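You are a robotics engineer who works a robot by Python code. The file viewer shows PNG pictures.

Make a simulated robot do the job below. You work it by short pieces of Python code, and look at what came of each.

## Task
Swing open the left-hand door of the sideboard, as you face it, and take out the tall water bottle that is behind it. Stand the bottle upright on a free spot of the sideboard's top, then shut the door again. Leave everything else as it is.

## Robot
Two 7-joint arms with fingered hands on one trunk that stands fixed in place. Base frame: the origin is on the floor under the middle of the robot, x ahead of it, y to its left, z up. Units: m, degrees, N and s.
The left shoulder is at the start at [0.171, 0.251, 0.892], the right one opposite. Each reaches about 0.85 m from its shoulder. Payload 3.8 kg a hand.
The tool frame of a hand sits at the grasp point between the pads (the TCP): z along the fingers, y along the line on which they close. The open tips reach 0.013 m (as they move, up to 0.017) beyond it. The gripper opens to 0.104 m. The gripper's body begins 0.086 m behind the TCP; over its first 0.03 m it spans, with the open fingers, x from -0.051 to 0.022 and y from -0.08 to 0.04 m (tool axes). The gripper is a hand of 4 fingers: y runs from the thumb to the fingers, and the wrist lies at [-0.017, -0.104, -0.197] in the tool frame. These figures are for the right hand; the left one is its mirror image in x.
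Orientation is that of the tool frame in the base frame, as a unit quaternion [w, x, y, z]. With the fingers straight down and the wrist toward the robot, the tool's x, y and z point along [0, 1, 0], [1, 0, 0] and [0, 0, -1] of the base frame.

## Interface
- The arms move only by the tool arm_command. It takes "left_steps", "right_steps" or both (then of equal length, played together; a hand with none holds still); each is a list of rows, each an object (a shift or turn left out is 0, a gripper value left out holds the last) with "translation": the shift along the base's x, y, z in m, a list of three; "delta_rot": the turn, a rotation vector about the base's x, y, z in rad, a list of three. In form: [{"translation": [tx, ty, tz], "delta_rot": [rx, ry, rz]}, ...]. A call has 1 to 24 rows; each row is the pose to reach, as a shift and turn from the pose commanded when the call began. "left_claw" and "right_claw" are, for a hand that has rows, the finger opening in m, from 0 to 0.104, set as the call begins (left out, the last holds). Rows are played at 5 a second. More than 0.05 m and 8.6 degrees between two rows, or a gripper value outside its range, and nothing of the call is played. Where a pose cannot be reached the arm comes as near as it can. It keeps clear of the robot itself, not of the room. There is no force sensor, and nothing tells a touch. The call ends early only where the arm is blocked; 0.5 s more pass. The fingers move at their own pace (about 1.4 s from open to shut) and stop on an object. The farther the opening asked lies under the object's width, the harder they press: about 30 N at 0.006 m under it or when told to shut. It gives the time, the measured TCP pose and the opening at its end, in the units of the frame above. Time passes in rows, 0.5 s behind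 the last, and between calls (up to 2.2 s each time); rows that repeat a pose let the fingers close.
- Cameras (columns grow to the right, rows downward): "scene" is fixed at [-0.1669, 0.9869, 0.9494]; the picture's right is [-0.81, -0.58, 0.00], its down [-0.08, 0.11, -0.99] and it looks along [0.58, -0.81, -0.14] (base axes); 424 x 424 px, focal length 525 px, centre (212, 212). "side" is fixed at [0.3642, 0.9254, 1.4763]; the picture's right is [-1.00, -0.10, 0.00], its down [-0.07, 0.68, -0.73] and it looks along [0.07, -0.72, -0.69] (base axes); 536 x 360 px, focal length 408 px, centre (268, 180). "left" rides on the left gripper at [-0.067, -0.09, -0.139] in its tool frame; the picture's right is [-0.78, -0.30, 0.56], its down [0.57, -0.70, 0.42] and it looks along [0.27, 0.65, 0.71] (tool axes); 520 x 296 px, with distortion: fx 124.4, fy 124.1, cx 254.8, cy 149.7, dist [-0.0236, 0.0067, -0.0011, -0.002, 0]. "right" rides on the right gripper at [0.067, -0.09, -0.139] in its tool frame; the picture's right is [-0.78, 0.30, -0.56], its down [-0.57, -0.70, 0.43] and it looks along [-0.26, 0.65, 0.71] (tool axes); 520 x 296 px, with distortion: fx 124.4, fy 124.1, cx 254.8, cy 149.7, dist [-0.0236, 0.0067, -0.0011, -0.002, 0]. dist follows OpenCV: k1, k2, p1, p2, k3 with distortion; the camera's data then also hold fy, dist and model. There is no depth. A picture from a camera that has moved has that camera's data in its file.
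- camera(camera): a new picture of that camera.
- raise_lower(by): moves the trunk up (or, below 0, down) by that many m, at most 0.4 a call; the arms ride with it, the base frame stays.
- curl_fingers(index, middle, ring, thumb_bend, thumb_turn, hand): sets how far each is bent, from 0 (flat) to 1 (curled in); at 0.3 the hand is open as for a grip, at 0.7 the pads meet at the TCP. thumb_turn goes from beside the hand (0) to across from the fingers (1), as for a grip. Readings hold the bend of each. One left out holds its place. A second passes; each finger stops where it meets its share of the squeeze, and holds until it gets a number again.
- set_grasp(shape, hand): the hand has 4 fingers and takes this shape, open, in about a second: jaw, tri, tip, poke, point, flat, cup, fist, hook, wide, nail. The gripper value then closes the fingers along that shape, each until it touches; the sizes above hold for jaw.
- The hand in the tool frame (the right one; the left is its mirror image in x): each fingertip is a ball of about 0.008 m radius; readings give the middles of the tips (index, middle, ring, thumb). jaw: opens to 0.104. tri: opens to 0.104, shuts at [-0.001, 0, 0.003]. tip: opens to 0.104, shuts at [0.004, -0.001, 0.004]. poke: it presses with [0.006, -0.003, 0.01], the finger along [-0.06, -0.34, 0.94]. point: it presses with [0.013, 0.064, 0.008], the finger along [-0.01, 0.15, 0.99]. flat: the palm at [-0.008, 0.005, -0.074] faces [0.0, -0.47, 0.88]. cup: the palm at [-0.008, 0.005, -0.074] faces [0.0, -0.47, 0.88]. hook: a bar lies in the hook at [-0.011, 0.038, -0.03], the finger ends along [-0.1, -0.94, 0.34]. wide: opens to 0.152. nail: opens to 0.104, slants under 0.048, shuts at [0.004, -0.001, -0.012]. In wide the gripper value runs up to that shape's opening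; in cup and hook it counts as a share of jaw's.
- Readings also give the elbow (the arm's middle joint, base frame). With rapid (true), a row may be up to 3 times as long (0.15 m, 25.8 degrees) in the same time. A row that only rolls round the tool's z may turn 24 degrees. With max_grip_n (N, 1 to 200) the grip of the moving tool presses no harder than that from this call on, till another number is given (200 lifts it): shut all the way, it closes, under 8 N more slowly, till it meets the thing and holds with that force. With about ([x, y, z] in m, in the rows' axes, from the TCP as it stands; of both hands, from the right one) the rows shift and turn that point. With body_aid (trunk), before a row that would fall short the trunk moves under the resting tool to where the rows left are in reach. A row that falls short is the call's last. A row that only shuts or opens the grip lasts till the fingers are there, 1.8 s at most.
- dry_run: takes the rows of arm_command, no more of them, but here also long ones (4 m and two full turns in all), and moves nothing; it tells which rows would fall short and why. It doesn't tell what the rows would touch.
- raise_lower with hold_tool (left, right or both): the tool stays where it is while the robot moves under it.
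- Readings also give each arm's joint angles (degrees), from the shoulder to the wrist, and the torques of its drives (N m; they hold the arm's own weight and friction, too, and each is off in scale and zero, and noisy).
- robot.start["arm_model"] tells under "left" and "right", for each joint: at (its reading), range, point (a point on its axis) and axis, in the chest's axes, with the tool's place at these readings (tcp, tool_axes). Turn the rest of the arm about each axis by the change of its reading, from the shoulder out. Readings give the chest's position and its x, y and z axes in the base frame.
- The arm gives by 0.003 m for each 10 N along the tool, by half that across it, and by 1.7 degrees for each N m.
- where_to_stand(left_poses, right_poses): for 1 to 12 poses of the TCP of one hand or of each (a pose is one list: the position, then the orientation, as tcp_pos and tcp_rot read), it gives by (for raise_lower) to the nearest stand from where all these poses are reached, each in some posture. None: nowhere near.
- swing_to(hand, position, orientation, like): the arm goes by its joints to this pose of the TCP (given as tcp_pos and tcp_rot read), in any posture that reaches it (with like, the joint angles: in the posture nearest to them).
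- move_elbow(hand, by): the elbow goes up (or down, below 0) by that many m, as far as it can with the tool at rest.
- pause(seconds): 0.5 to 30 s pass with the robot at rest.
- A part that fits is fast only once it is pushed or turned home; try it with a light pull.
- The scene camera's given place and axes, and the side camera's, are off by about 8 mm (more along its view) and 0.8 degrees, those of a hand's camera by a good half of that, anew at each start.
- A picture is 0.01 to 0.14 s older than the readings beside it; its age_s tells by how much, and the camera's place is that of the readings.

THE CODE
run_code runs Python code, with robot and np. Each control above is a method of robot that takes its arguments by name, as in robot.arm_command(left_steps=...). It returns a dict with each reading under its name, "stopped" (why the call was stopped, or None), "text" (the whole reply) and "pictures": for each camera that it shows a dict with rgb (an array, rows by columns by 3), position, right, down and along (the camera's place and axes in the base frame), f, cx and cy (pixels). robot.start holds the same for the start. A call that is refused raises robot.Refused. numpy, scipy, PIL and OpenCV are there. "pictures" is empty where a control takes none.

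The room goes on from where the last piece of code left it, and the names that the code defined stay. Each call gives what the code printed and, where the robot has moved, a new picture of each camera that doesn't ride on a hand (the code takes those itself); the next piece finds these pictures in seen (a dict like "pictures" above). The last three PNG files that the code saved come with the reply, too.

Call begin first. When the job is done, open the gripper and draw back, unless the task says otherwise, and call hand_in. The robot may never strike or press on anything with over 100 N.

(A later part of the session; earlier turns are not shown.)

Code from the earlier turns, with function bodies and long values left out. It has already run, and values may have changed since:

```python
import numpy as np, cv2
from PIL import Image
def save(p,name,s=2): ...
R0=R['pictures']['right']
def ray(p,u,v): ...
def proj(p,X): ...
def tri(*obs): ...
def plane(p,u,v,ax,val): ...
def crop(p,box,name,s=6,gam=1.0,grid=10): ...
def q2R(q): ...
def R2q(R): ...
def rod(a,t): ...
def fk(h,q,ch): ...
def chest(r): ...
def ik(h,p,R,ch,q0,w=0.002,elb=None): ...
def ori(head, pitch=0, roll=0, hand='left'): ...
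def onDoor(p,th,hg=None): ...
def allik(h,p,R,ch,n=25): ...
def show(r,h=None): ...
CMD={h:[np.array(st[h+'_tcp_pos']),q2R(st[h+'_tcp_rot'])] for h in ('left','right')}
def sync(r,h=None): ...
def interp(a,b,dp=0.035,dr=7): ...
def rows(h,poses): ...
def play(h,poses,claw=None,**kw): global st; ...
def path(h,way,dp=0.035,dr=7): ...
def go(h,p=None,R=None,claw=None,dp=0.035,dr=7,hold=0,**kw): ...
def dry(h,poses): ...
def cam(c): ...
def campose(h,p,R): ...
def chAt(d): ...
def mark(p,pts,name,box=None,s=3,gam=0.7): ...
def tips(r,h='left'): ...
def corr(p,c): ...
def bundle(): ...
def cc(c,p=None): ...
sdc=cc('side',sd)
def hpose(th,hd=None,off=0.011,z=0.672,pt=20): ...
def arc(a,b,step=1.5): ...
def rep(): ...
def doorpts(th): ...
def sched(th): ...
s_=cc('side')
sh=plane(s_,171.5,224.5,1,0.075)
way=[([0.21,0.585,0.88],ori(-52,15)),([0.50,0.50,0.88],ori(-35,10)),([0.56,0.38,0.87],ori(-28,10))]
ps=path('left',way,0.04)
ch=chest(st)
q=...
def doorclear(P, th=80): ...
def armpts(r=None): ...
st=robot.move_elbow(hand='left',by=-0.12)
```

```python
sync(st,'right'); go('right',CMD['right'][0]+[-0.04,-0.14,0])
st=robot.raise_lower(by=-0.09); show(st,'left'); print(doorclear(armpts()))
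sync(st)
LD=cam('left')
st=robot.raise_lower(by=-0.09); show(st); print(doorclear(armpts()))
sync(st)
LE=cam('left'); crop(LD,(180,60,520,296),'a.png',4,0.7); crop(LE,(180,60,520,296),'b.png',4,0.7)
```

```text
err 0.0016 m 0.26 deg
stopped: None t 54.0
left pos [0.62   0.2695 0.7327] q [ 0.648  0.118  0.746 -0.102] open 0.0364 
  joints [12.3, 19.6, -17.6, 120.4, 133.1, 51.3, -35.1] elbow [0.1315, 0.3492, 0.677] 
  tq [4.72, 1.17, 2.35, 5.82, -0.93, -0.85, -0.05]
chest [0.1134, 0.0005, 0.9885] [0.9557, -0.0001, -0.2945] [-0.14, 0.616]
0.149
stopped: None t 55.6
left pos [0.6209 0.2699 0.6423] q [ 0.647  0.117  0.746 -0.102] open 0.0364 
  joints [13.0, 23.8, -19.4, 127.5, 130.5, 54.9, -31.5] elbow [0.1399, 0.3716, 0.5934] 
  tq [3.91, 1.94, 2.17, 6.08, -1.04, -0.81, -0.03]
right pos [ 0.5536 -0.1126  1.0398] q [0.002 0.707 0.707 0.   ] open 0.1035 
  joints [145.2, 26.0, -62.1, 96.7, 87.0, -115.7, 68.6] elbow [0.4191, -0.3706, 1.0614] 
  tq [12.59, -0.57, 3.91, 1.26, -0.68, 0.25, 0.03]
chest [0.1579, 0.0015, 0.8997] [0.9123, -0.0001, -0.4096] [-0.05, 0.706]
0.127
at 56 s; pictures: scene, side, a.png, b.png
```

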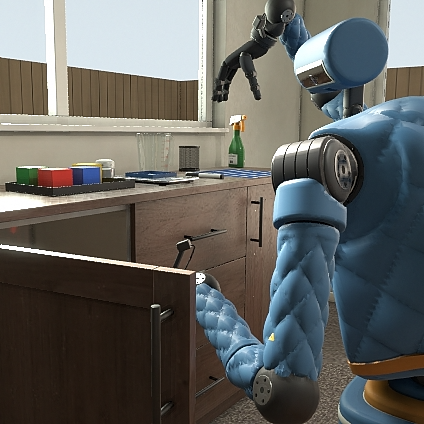

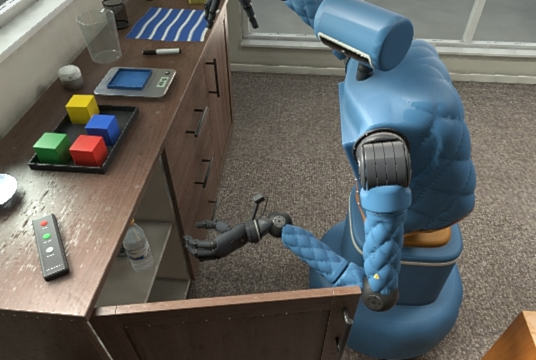

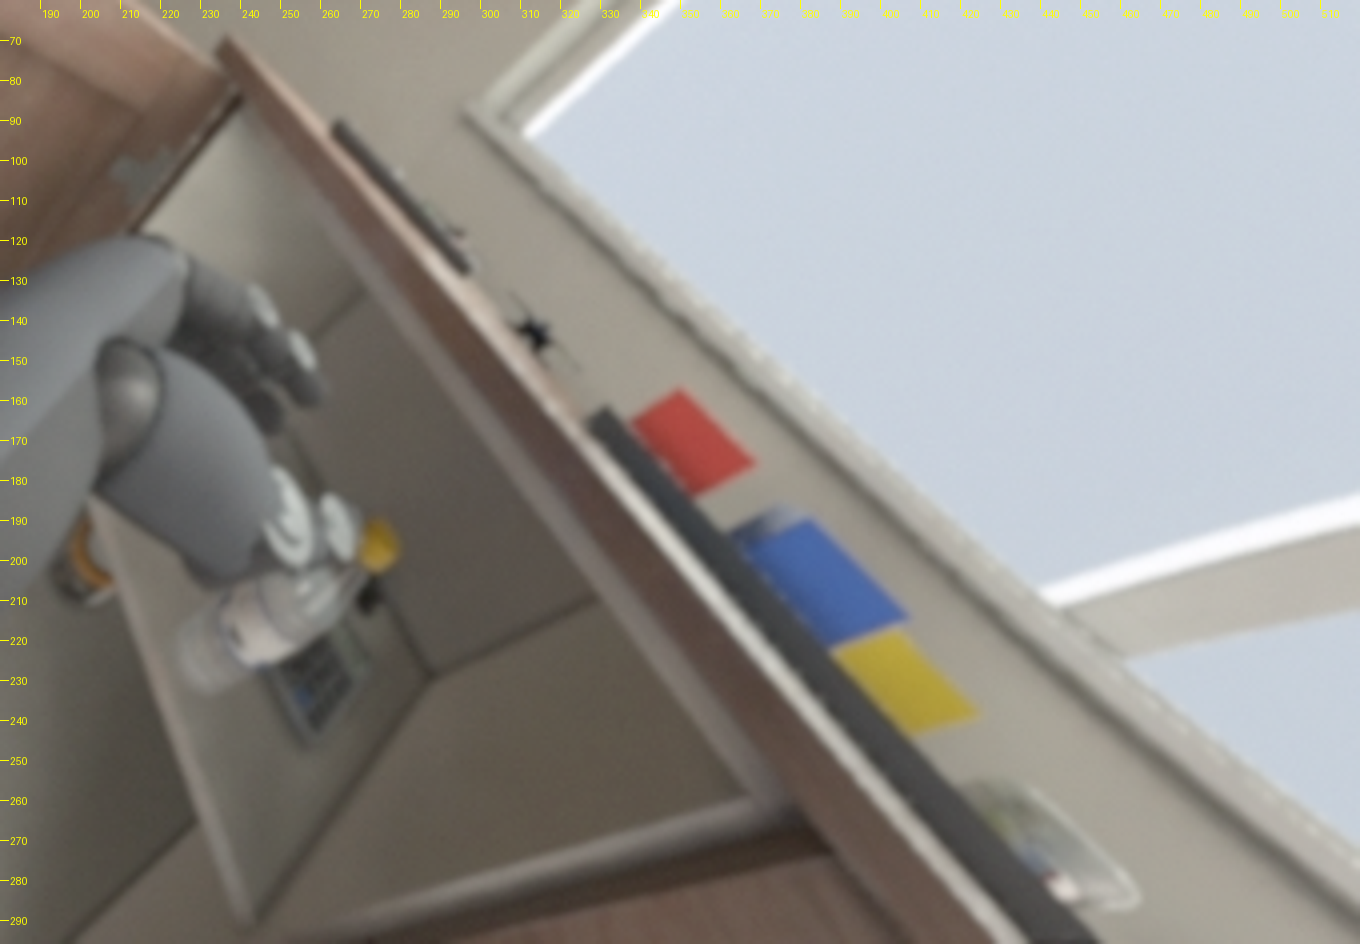

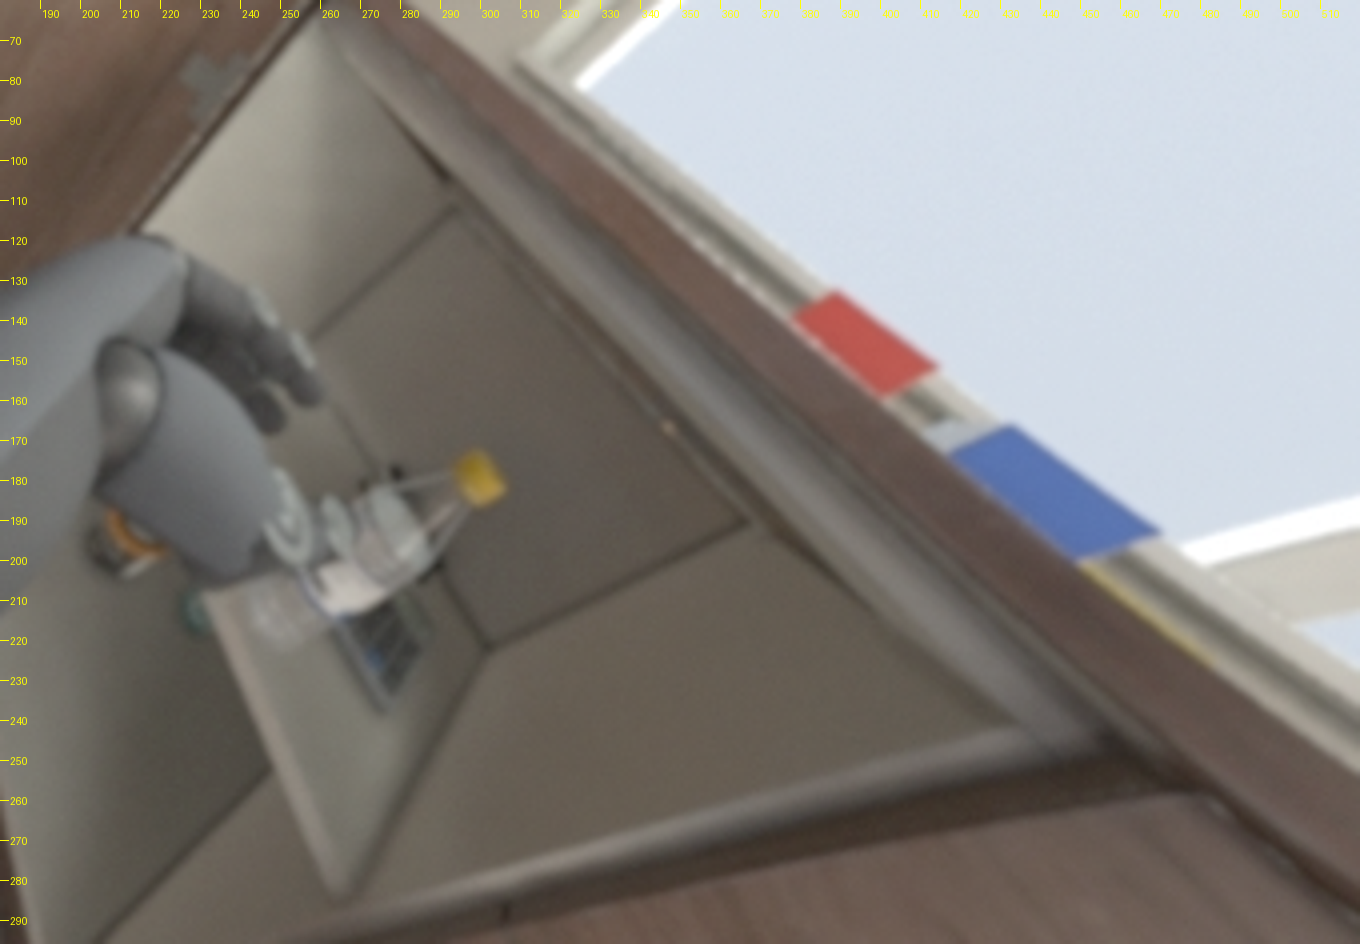

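```python
LDc=cc('left',LD); LEc=cc('left',LE)
print('cap',tri((LDc,274.5,196),(LEc,299.5,179.5),(s_,131,221.5)))
go('left',[0.64,0.17,0.57],ori(-32,12)); show(st,'left'); print(doorclear(armpts()))
LF=cam('left'); crop(LF,(130,20,470,296),'a.png',4,0.6)
```

```text
cap (array([0.8026, 0.2395, 0.6421]), [0.0036, 0.002, 0.0044])
err 0.0012 m 0.46 deg
stopped: None t 57.6
left pos [0.6393 0.1708 0.5694] q [ 0.602  0.216  0.749 -0.174] open 0.0364 
  joints [18.1, 20.8, -29.6, 114.0, 127.9, 43.7, -29.6] elbow [0.1638, 0.3506, 0.5832] 
  tq [4.97, 1.26, 2.25, 5.9, -0.74, -0.74, 0.01]
chest [0.1578, 0.0006, 0.8983] [0.912, -0.0001, -0.4102] [-0.05, 0.706]
0.134
at 58 s; pictures: scene, side, a.png
```

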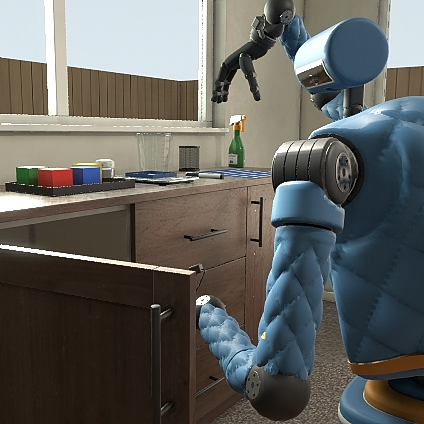

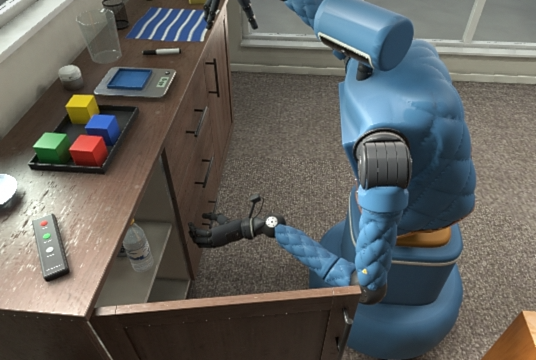

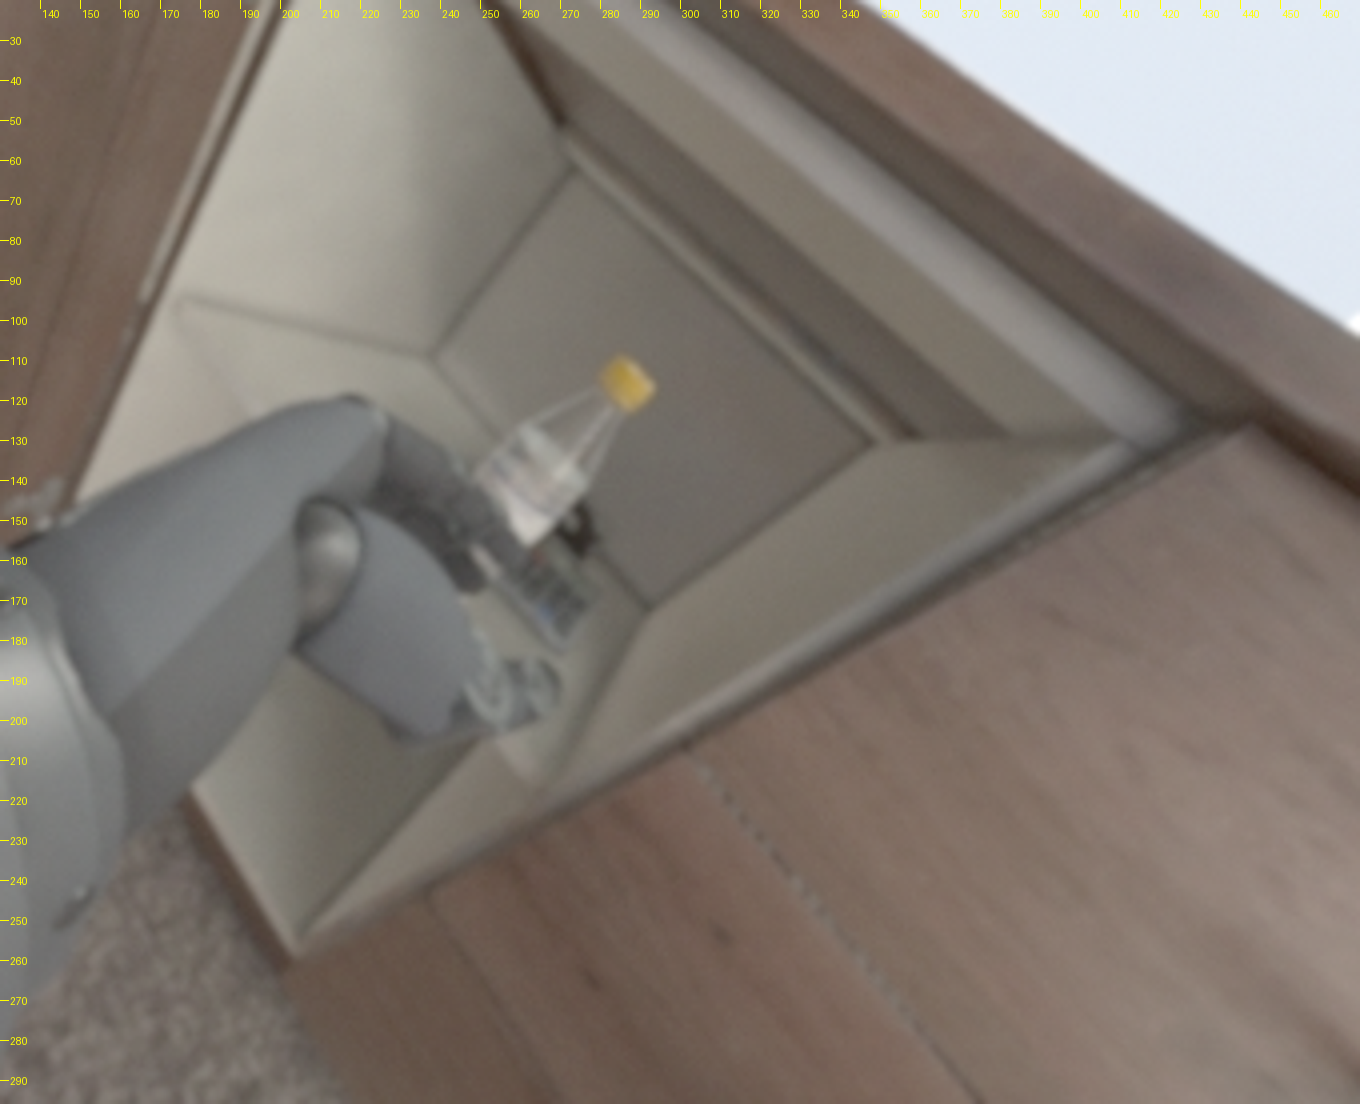

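```python
LFc=cc('left',LF)
cap,res=tri((LDc,274.5,196),(LEc,299.5,179.5),(LFc,286.8,115.8)); print('cap',cap,res)
print('shelf corner',tri((LDc,243,290),(LEc,267,285),(LFc,264,218),(s_,171.5,224)))
print('calc corners',[plane(LEc,u,v,2,0.435) for u,v in [(276,238),(288,220),(262,215)]])
print('jar',tri((LDc,201,202),(LEc,211,196)))
print('rail',tri((LEc,436,243),(LFc,410,130)))
def bottlepts(c,r,z0,zs=(0,0.05,0.1,0.14)):
    return [[c[0]+r*np.cos(a),c[1]+r*np.sin(a),z0+z] for z in zs for a in np.linspace(0,2*np.pi,16,endpoint=False)]
BP=bottlepts(cap,0.034,0.431)
mark(LEc,BP,'a.png',(190,150,330,250),8,0.6); mark(s_,BP,'b.png',(100,200,200,310),8,0.6)
crop(cam('right'),(0,0,300,296),'c.png',4,0.6)
```

```text
cap [0.8118 0.2386 0.6407] [0.0008, 0.0013, 0.0006]
shelf corner (array([0.7702, 0.0731, 0.4259]), [0.0037, 0.0023, 0.0054, 0.0037])
calc corners [array([0.8857, 0.1255, 0.435 ]), array([1.0289, 0.1334, 0.435 ]), array([0.8757, 0.2098, 0.435 ])]
jar (array([0.9208, 0.4231, 0.1638]), [0.0062, 0.0062])
rail (array([0.7521, 0.0728, 0.7563]), [0.0009, 0.0009])
at 58 s; pictures: a.png, b.png, c.png
```

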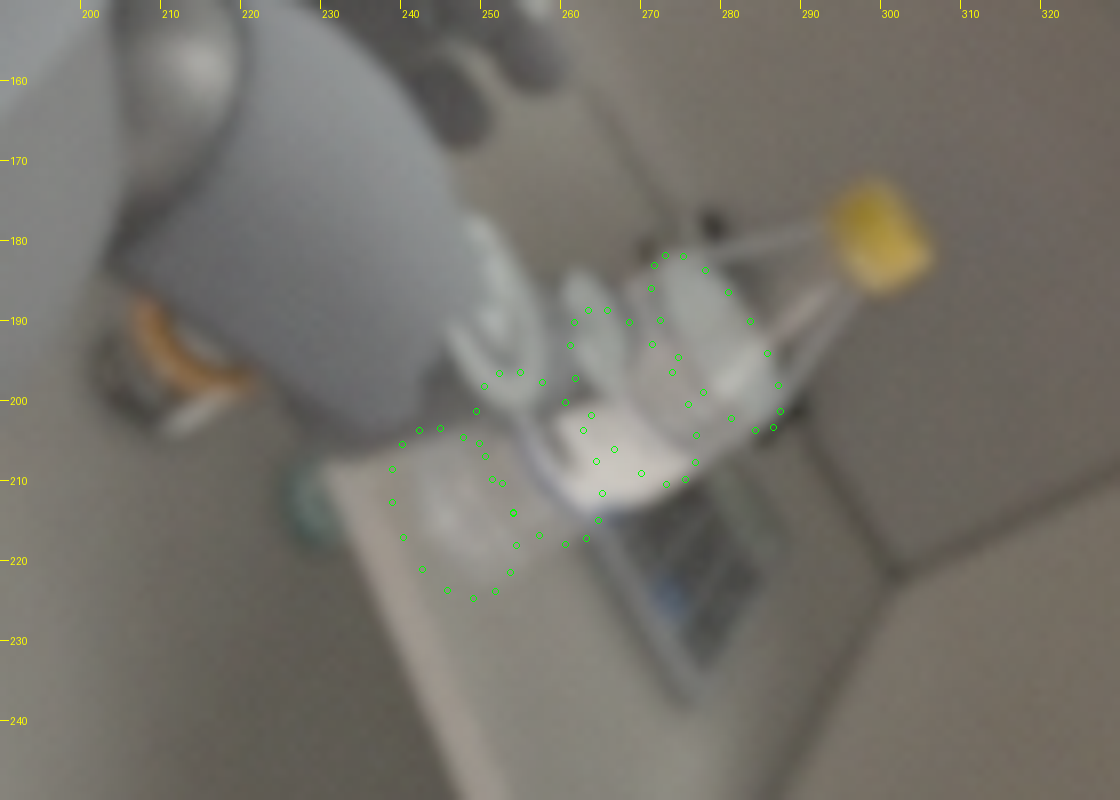

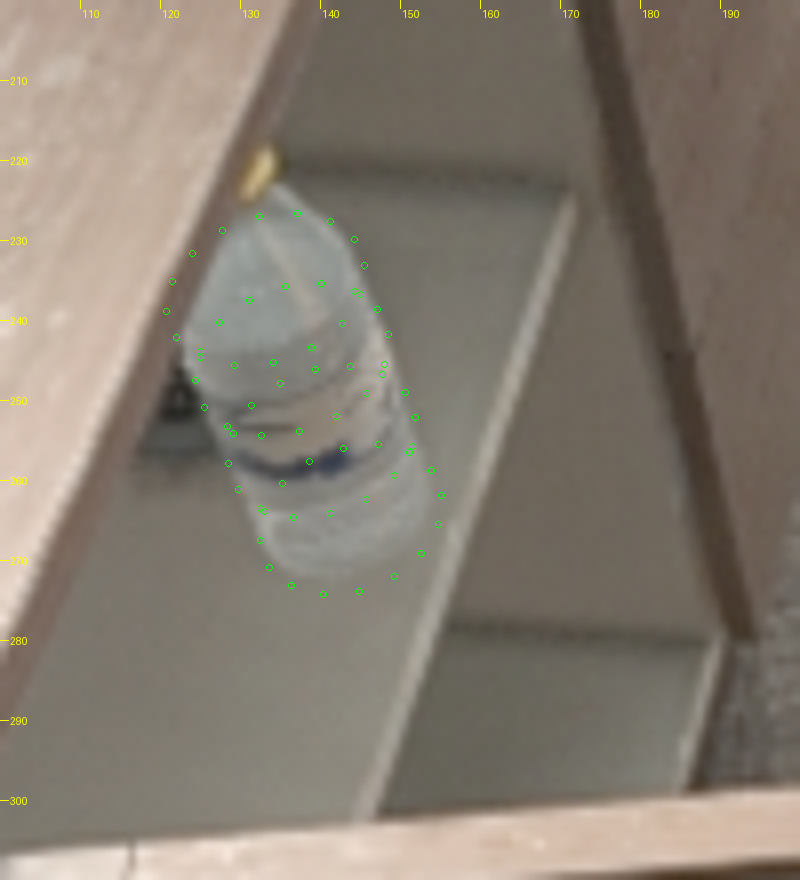

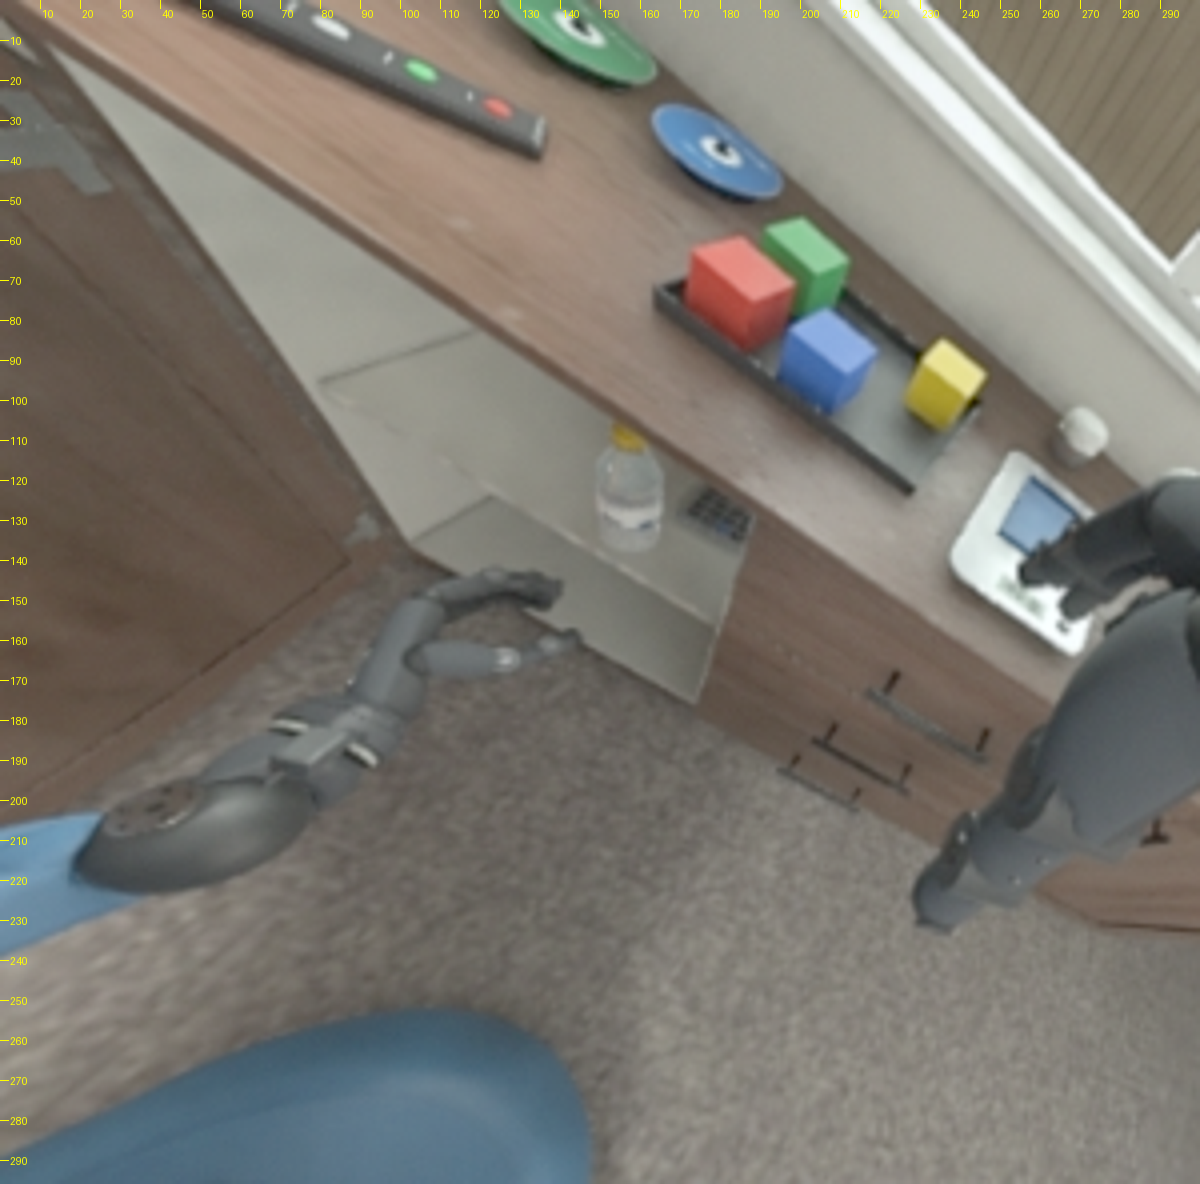

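```python
ps=path('left',[([0.62,0.22,0.42],ori(-15,35))]); dry('left',ps)
play('left',ps); show(st,'left'); print(doorclear(armpts()))
LG=cam('left'); crop(LG,(180,20,440,240),'a.png',5,0.55)
```

```text
every row is in reach
left fingertips at the last pose, as now bent (base frame): [[0.634, 0.243, 0.423], [0.623, 0.246, 0.407], [0.609, 0.25, 0.391], [0.615, 0.194, 0.417]]
err 0.0028 m 0.28 deg
stopped: None t 59.0
left pos [0.6188 0.222  0.4185] q [ 0.459  0.117  0.879 -0.062] open 0.0364 
  joints [18.3, 12.3, -28.5, 96.2, 127.1, 58.2, -34.6] elbow [0.1678, 0.3029, 0.5709] 
  tq [4.12, -0.28, 1.18, 6.57, -0.97, -0.29, 0.01]
chest [0.1579, 0.0005, 0.8983] [0.9119, 0.0001, -0.4104] [-0.05, 0.706]
0.176
at 59 s; pictures: scene, side, a.png
```

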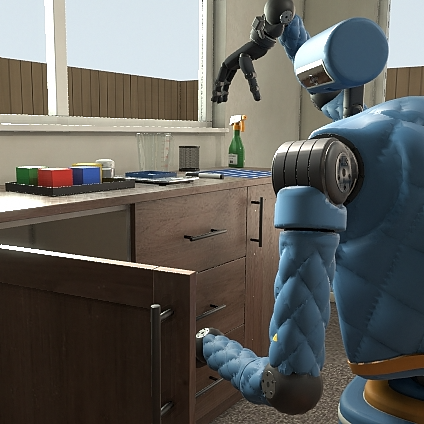

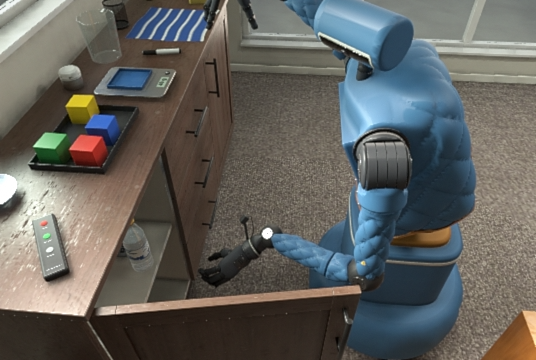

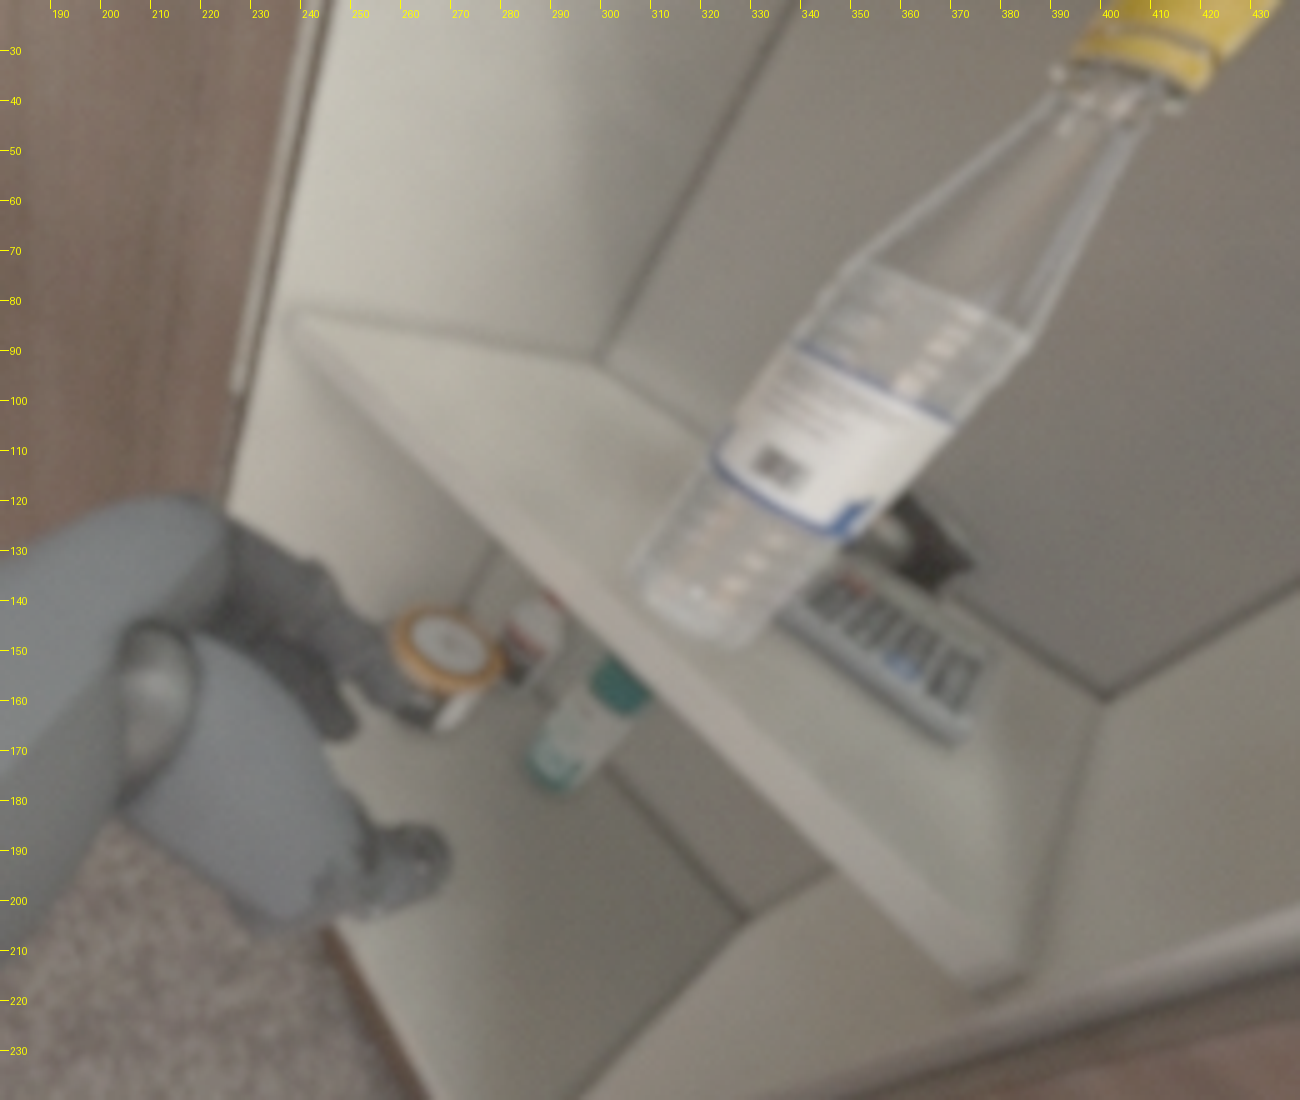

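```python
def topmap(p,z=0.80,x=(0.68,1.2),y=(-0.05,0.65),res=0.001):
    xs=np.arange(x[1],x[0],-res); ys=np.arange(y[1],y[0],-res); Y,X=np.meshgrid(ys,xs)
    uv=proj(p,np.stack([X.ravel(),Y.ravel(),np.full(X.size,z)],1)).reshape(*X.shape,2).astype(np.float32)-0.5
    im=cv2.remap(p['rgb'],uv[...,0],uv[...,1],cv2.INTER_CUBIC)
    for v in np.arange(0.7,1.2,0.1):
        r=int((x[1]-v)/res); cv2.line(im,(0,r),(im.shape[1],r),(255,255,0),1); cv2.putText(im,'%.1f'%v,(2,r-2),0,0.4,(255,255,0))
    for v in np.arange(0,0.65,0.1):
        c=int((y[1]-v)/res); cv2.line(im,(c,0),(c,im.shape[0]),(255,255,0),1); cv2.putText(im,'%.1f'%v,(c+2,12),0,0.4,(255,255,0))
    return im
Image.fromarray(np.hstack([topmap(sdc),topmap(cc('right',R0))])).save('a.png')
BC=np.array([0.812,0.238]); HD=-20; u=np.array([np.cos(np.radians(HD)),np.sin(np.radians(HD)),0]); GZ=0.527
G=np.r_[BC,GZ]+0.005*u
ps=path('left',[([0.63,0.27,0.53],ori(HD,5)),(G-0.10*u,ori(HD,0))]); dry('left',ps+path('left',[(G,ori(HD,0))])[-1:])
play('left',ps,claw=0.104); show(st,'left'); print(doorclear(armpts()))
BP=bottlepts(BC,0.033,0.428,(0,0.14))
mark(cc('left'),BP+[cap],'b.png',(180,60,420,260),5,0.6)
```

```text
every row is in reach
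left fingertips at the last pose, as now bent (base frame): [[0.829, 0.26, 0.534], [0.829, 0.26, 0.514], [0.826, 0.261, 0.493], [0.81, 0.21, 0.525]]
err 0.0033 m 0.40 deg
stopped: None t 61.1
left pos [0.7222 0.2717 0.524 ] q [ 0.695  0.125  0.697 -0.125] open 0.0955 
  joints [28.7, 17.6, -23.9, 83.8, 96.8, 38.2, 14.1] elbow [0.2239, 0.3345, 0.5824] 
  tq [6.91, 1.7, 2.96, 6.36, -0.73, 0.18, -0.13]
chest [0.1581, 0.0007, 0.8979] [0.9117, 0.0001, -0.4109] [-0.05, 0.706]
0.134
at 62 s; pictures: scene, side, a.png, b.png
```

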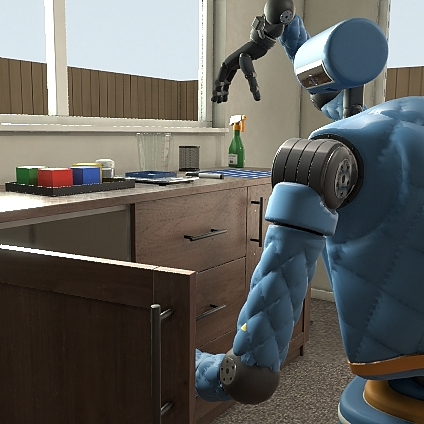

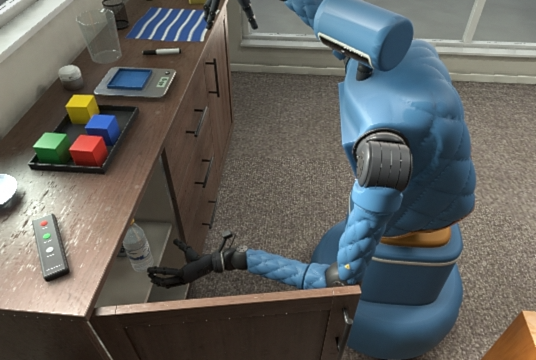

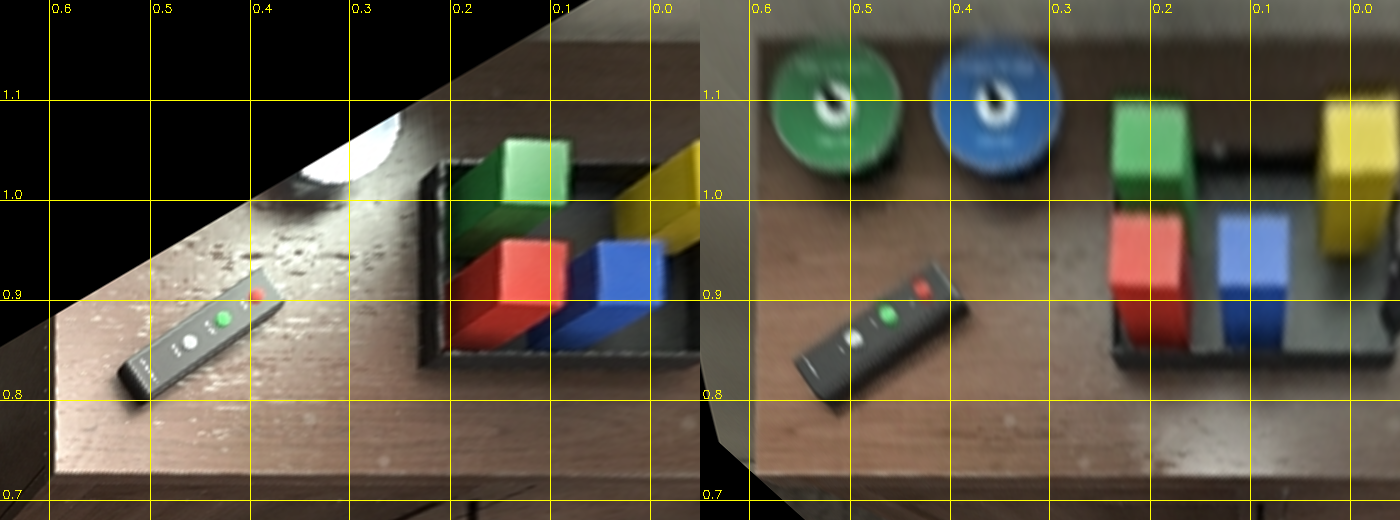

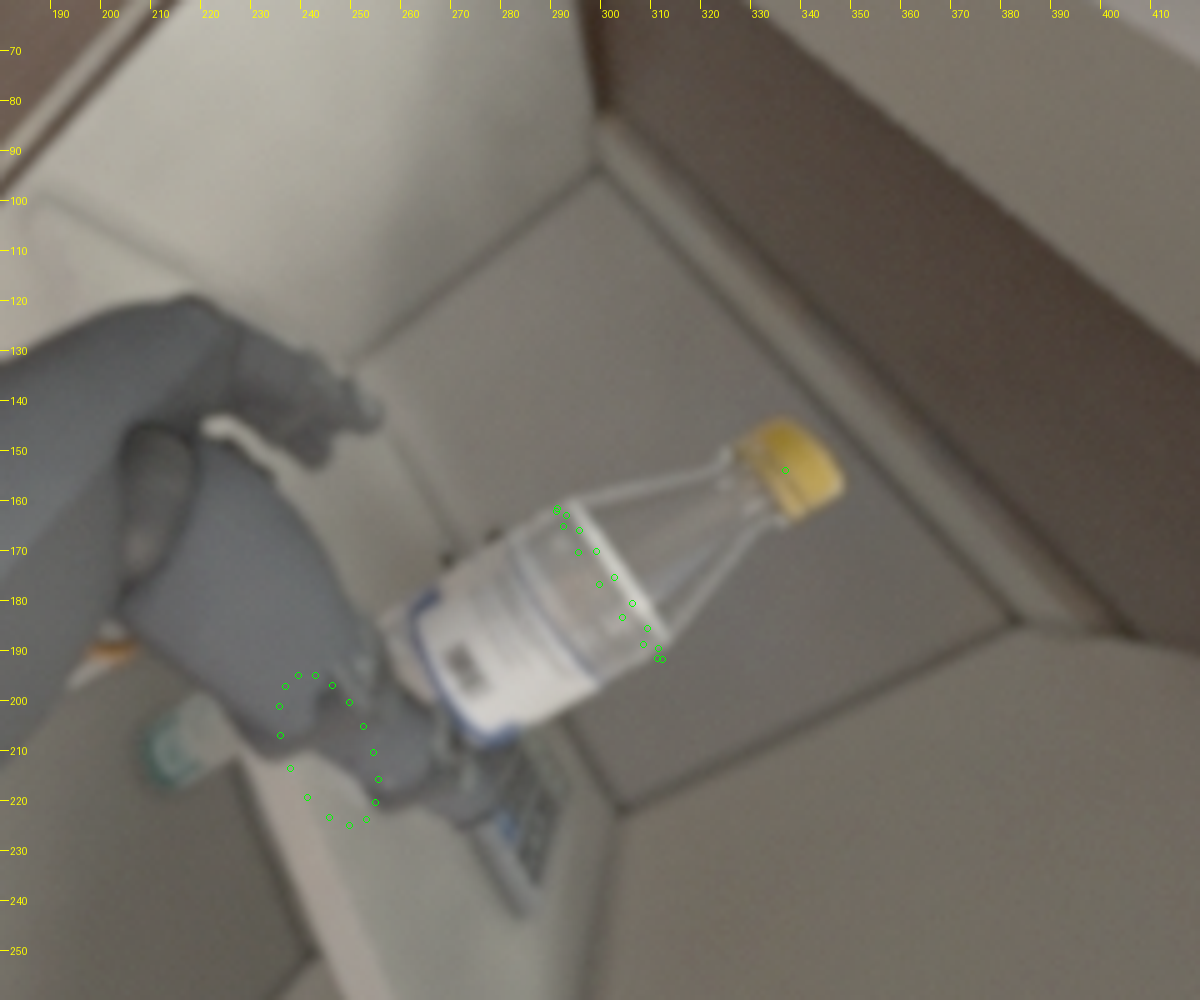

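```python
G=np.r_[BC,GZ]+0.005*u
go('left',G,ori(HD,0),dp=0.015,hold=1); show(st,'left'); print(tips(st))
mark(cc('left'),BP+[cap],'a.png',(170,50,410,250),4,0.6)
mark(cc('side'),list(tips(st)),'b.png',(100,200,230,310),7,0.6)
mark(cc('right'),list(tips(st)),'c.png',(110,85,200,175),9,0.6)
```

```text
err 0.0026 m 0.40 deg
stopped: None t 65.6
left pos [0.8154 0.2371 0.5249] q [ 0.695  0.125  0.697 -0.125] open 0.0955 
  joints [46.9, 9.0, -26.9, 59.1, 90.1, 36.9, 22.0] elbow [0.3213, 0.2896, 0.6062] 
  tq [11.27, 0.07, 1.97, 6.4, -0.65, 0.21, -0.14]
chest [0.1575, 0.0003, 0.8978] [0.9115, 0.0, -0.4113] [-0.05, 0.706]
[[0.8387 0.2892 0.5368]
 [0.8399 0.2917 0.5138]
 [0.8362 0.2932 0.4904]
 [0.7959 0.1812 0.5251]]
at 68 s; pictures: scene, side, a.png, b.png, c.png
```

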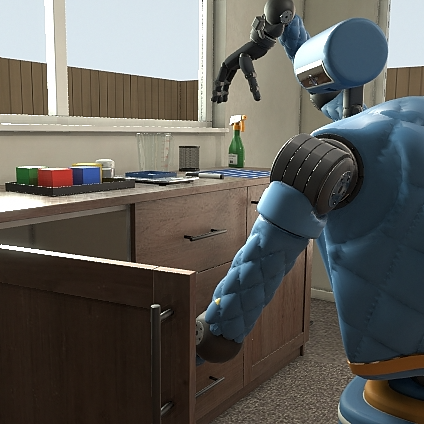

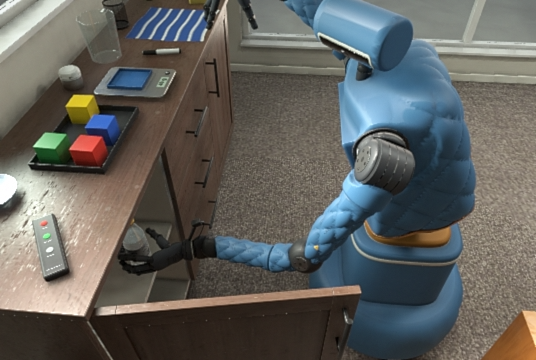

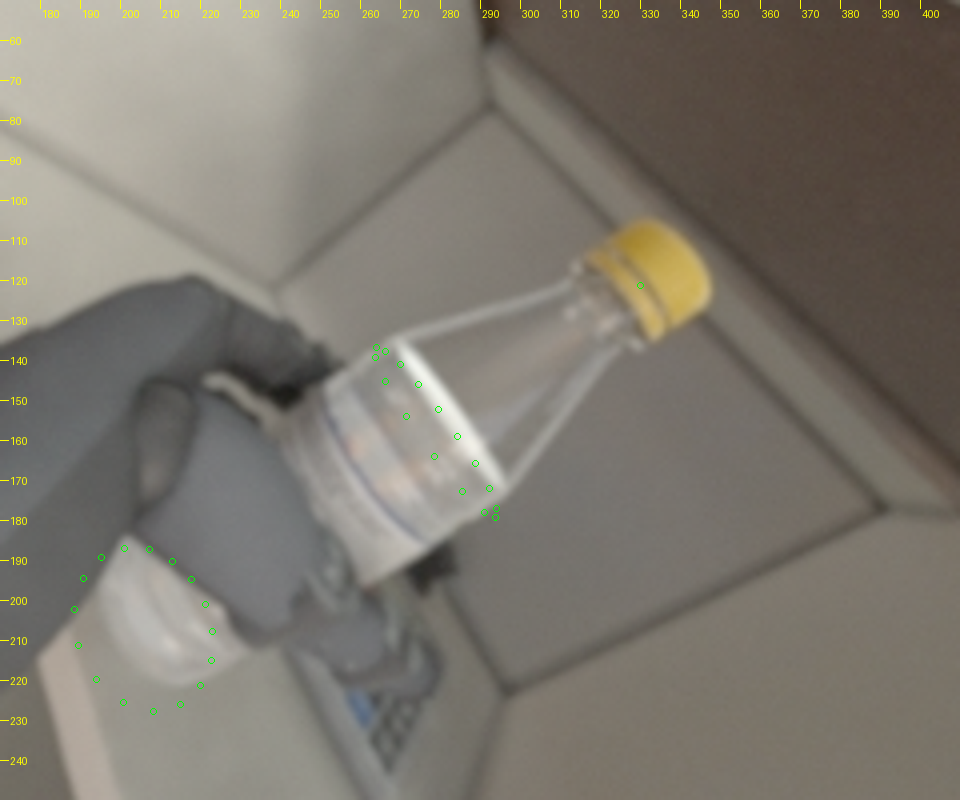

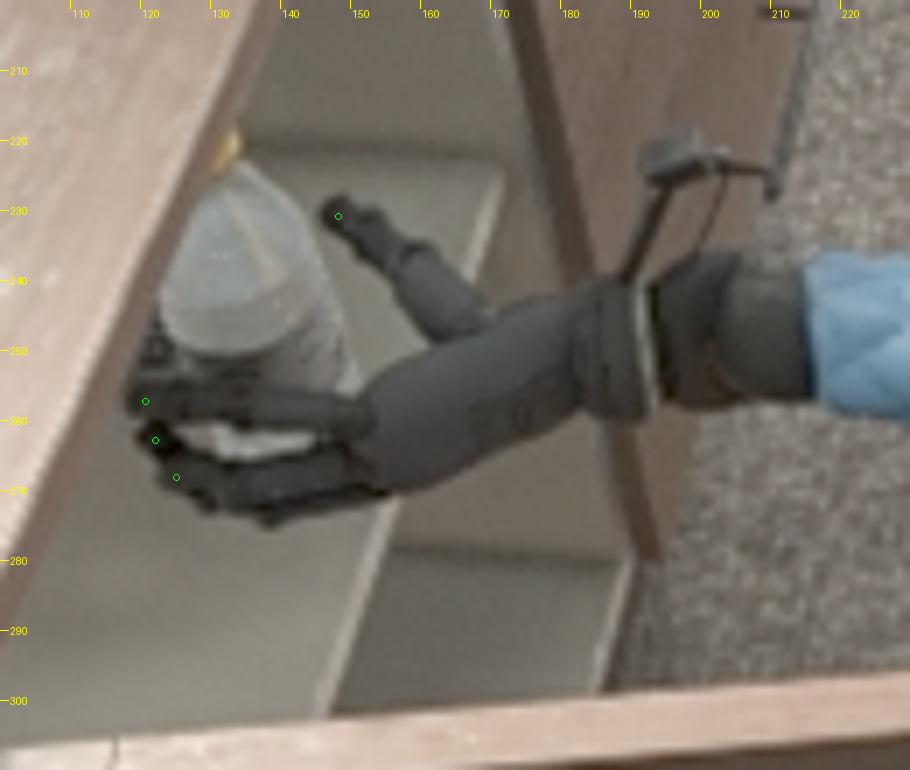

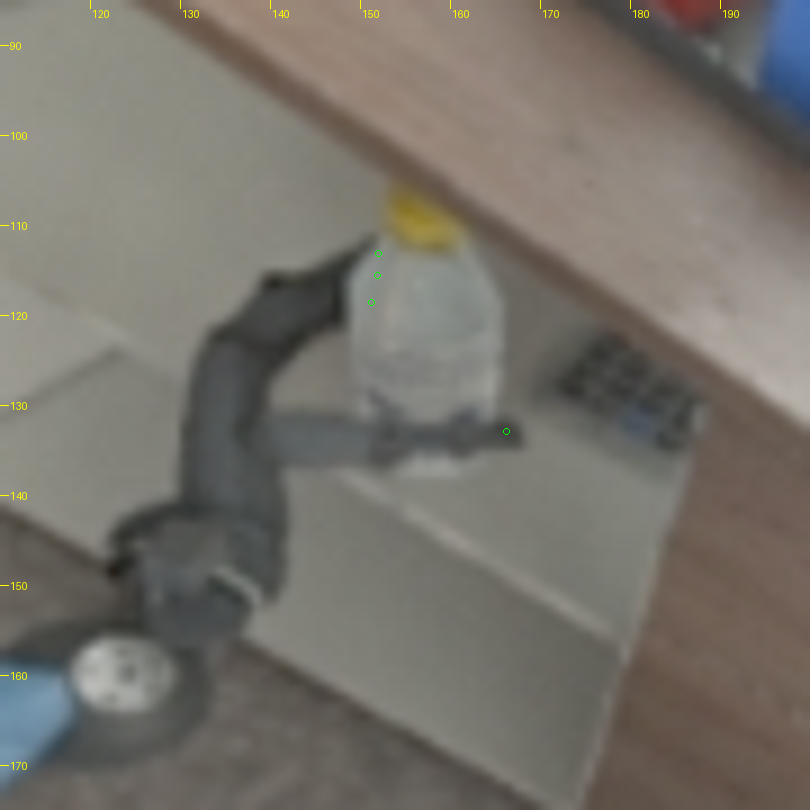

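```python
go('left',claw=0.0,hold=6,max_grip_n=18); show(st,'left'); print(st['left_fingertips'])
stG=st; LH=cc('left'); mark(LH,BP+[cap],'a.png',(170,50,410,250),4,0.6)
go('left',G+[0,0,0.028],dp=0.008,hold=1); show(st,'left'); print(st['left_fingertips'])
dz=np.array(st['left_tcp_pos'])-stG['left_tcp_pos']
mark(cc('left'),np.array(BP+[cap])+dz,'b.png',(170,50,410,250),4,0.6)
```

```text
err 0.0022 m 0.52 deg
stopped: None t 72.7
left pos [0.8159 0.2369 0.525 ] q [ 0.694  0.126  0.697 -0.125] open 0.061 
  joints [47.0, 9.0, -26.9, 59.0, 90.1, 36.9, 22.0] elbow [0.321, 0.2887, 0.6032] 
  tq [10.96, 0.42, 1.59, 4.85, -0.63, 0.34, -0.05]
chest [0.1574, 0.0002, 0.8978] [0.9116, 0.0, -0.4112] [-0.05, 0.706]
[[-0.0107, 0.0399, 0.0076], [0.011, 0.0372, 0.0045], [0.0334, 0.0395, 0.0006], [-0.0018, -0.0318, 0.0032]]
err 0.0030 m 0.49 deg
stopped: None t 74.3
left pos [0.8161 0.2366 0.5521] q [ 0.694  0.125  0.698 -0.125] open 0.0601 
  joints [45.3, 9.5, -24.7, 67.0, 97.6, 35.7, 11.4] elbow [0.3145, 0.2892, 0.6017] 
  tq [13.83, -0.2, 2.07, 8.05, -1.29, 0.33, 0.08]
chest [0.1579, 0.0005, 0.8977] [0.9113, -0.0001, -0.4117] [-0.05, 0.706]
[[-0.0107, 0.0399, 0.0076], [0.0106, 0.0385, 0.0041], [0.0334, 0.0395, 0.0006], [-0.0002, -0.0312, 0.0029]]
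at 74 s; pictures: scene, side, a.png, b.png
```

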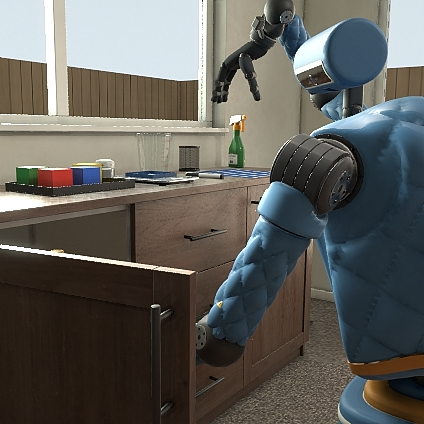

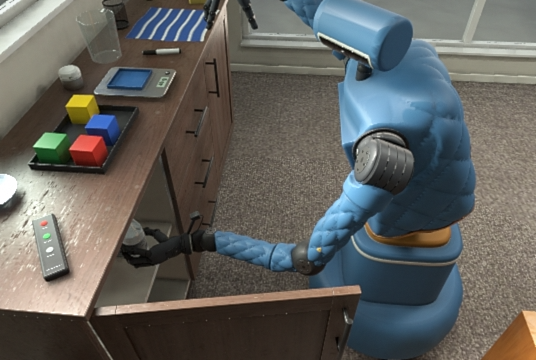

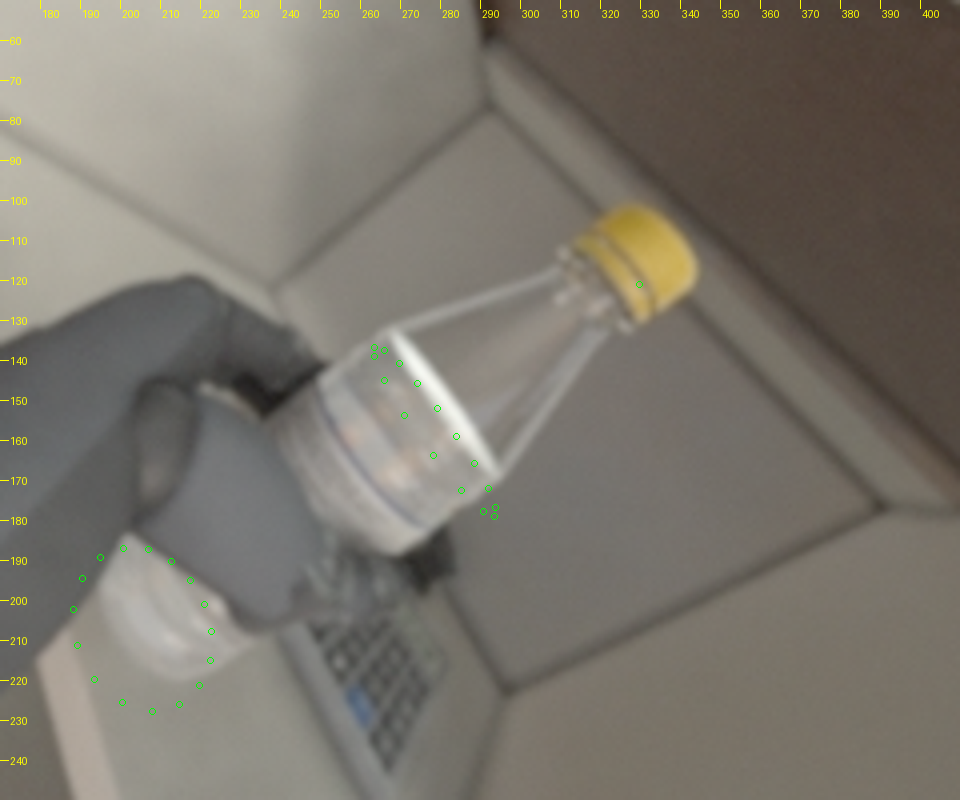

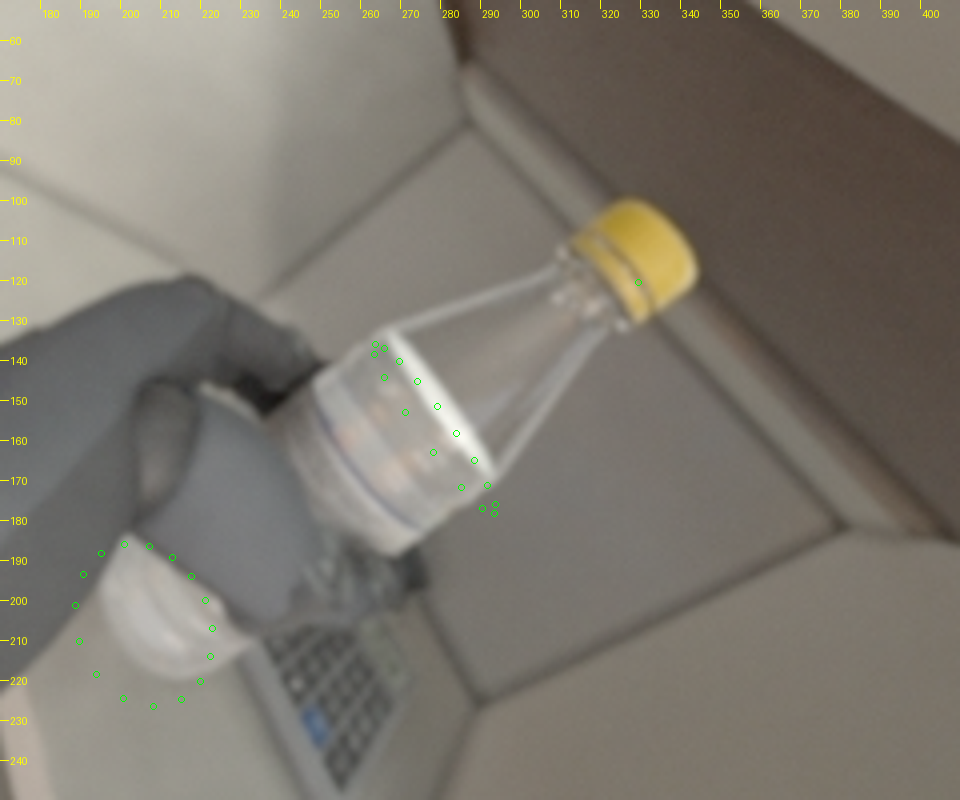

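```python
go('left',[0.72,0.245,0.56],None,dp=0.02); print(doorclear(armpts()),st['left_elbow'])
go('left',[0.63,0.25,0.58],None,dp=0.02); show(st,'left'); print(doorclear(armpts()))
crop(cam('left'),(170,50,410,250),'a.png',4,0.7)
```

```text
err 0.0012 m 0.44 deg
0.143 [0.2193, 0.3271, 0.5837]
err 0.0016 m 0.57 deg
stopped: None t 77.4
left pos [0.629  0.2507 0.5789] q [ 0.693  0.125  0.699 -0.124] open 0.0593 
  joints [12.9, 21.0, -23.4, 110.7, 105.8, 44.9, -2.4] elbow [0.1381, 0.3582, 0.5825] 
  tq [5.77, 1.37, 2.69, 8.09, -1.6, -0.36, 0.05]
chest [0.1575, 0.0006, 0.8973] [0.9113, -0.0002, -0.4117] [-0.05, 0.706]
0.143
at 77 s; pictures: scene, side, a.png
```

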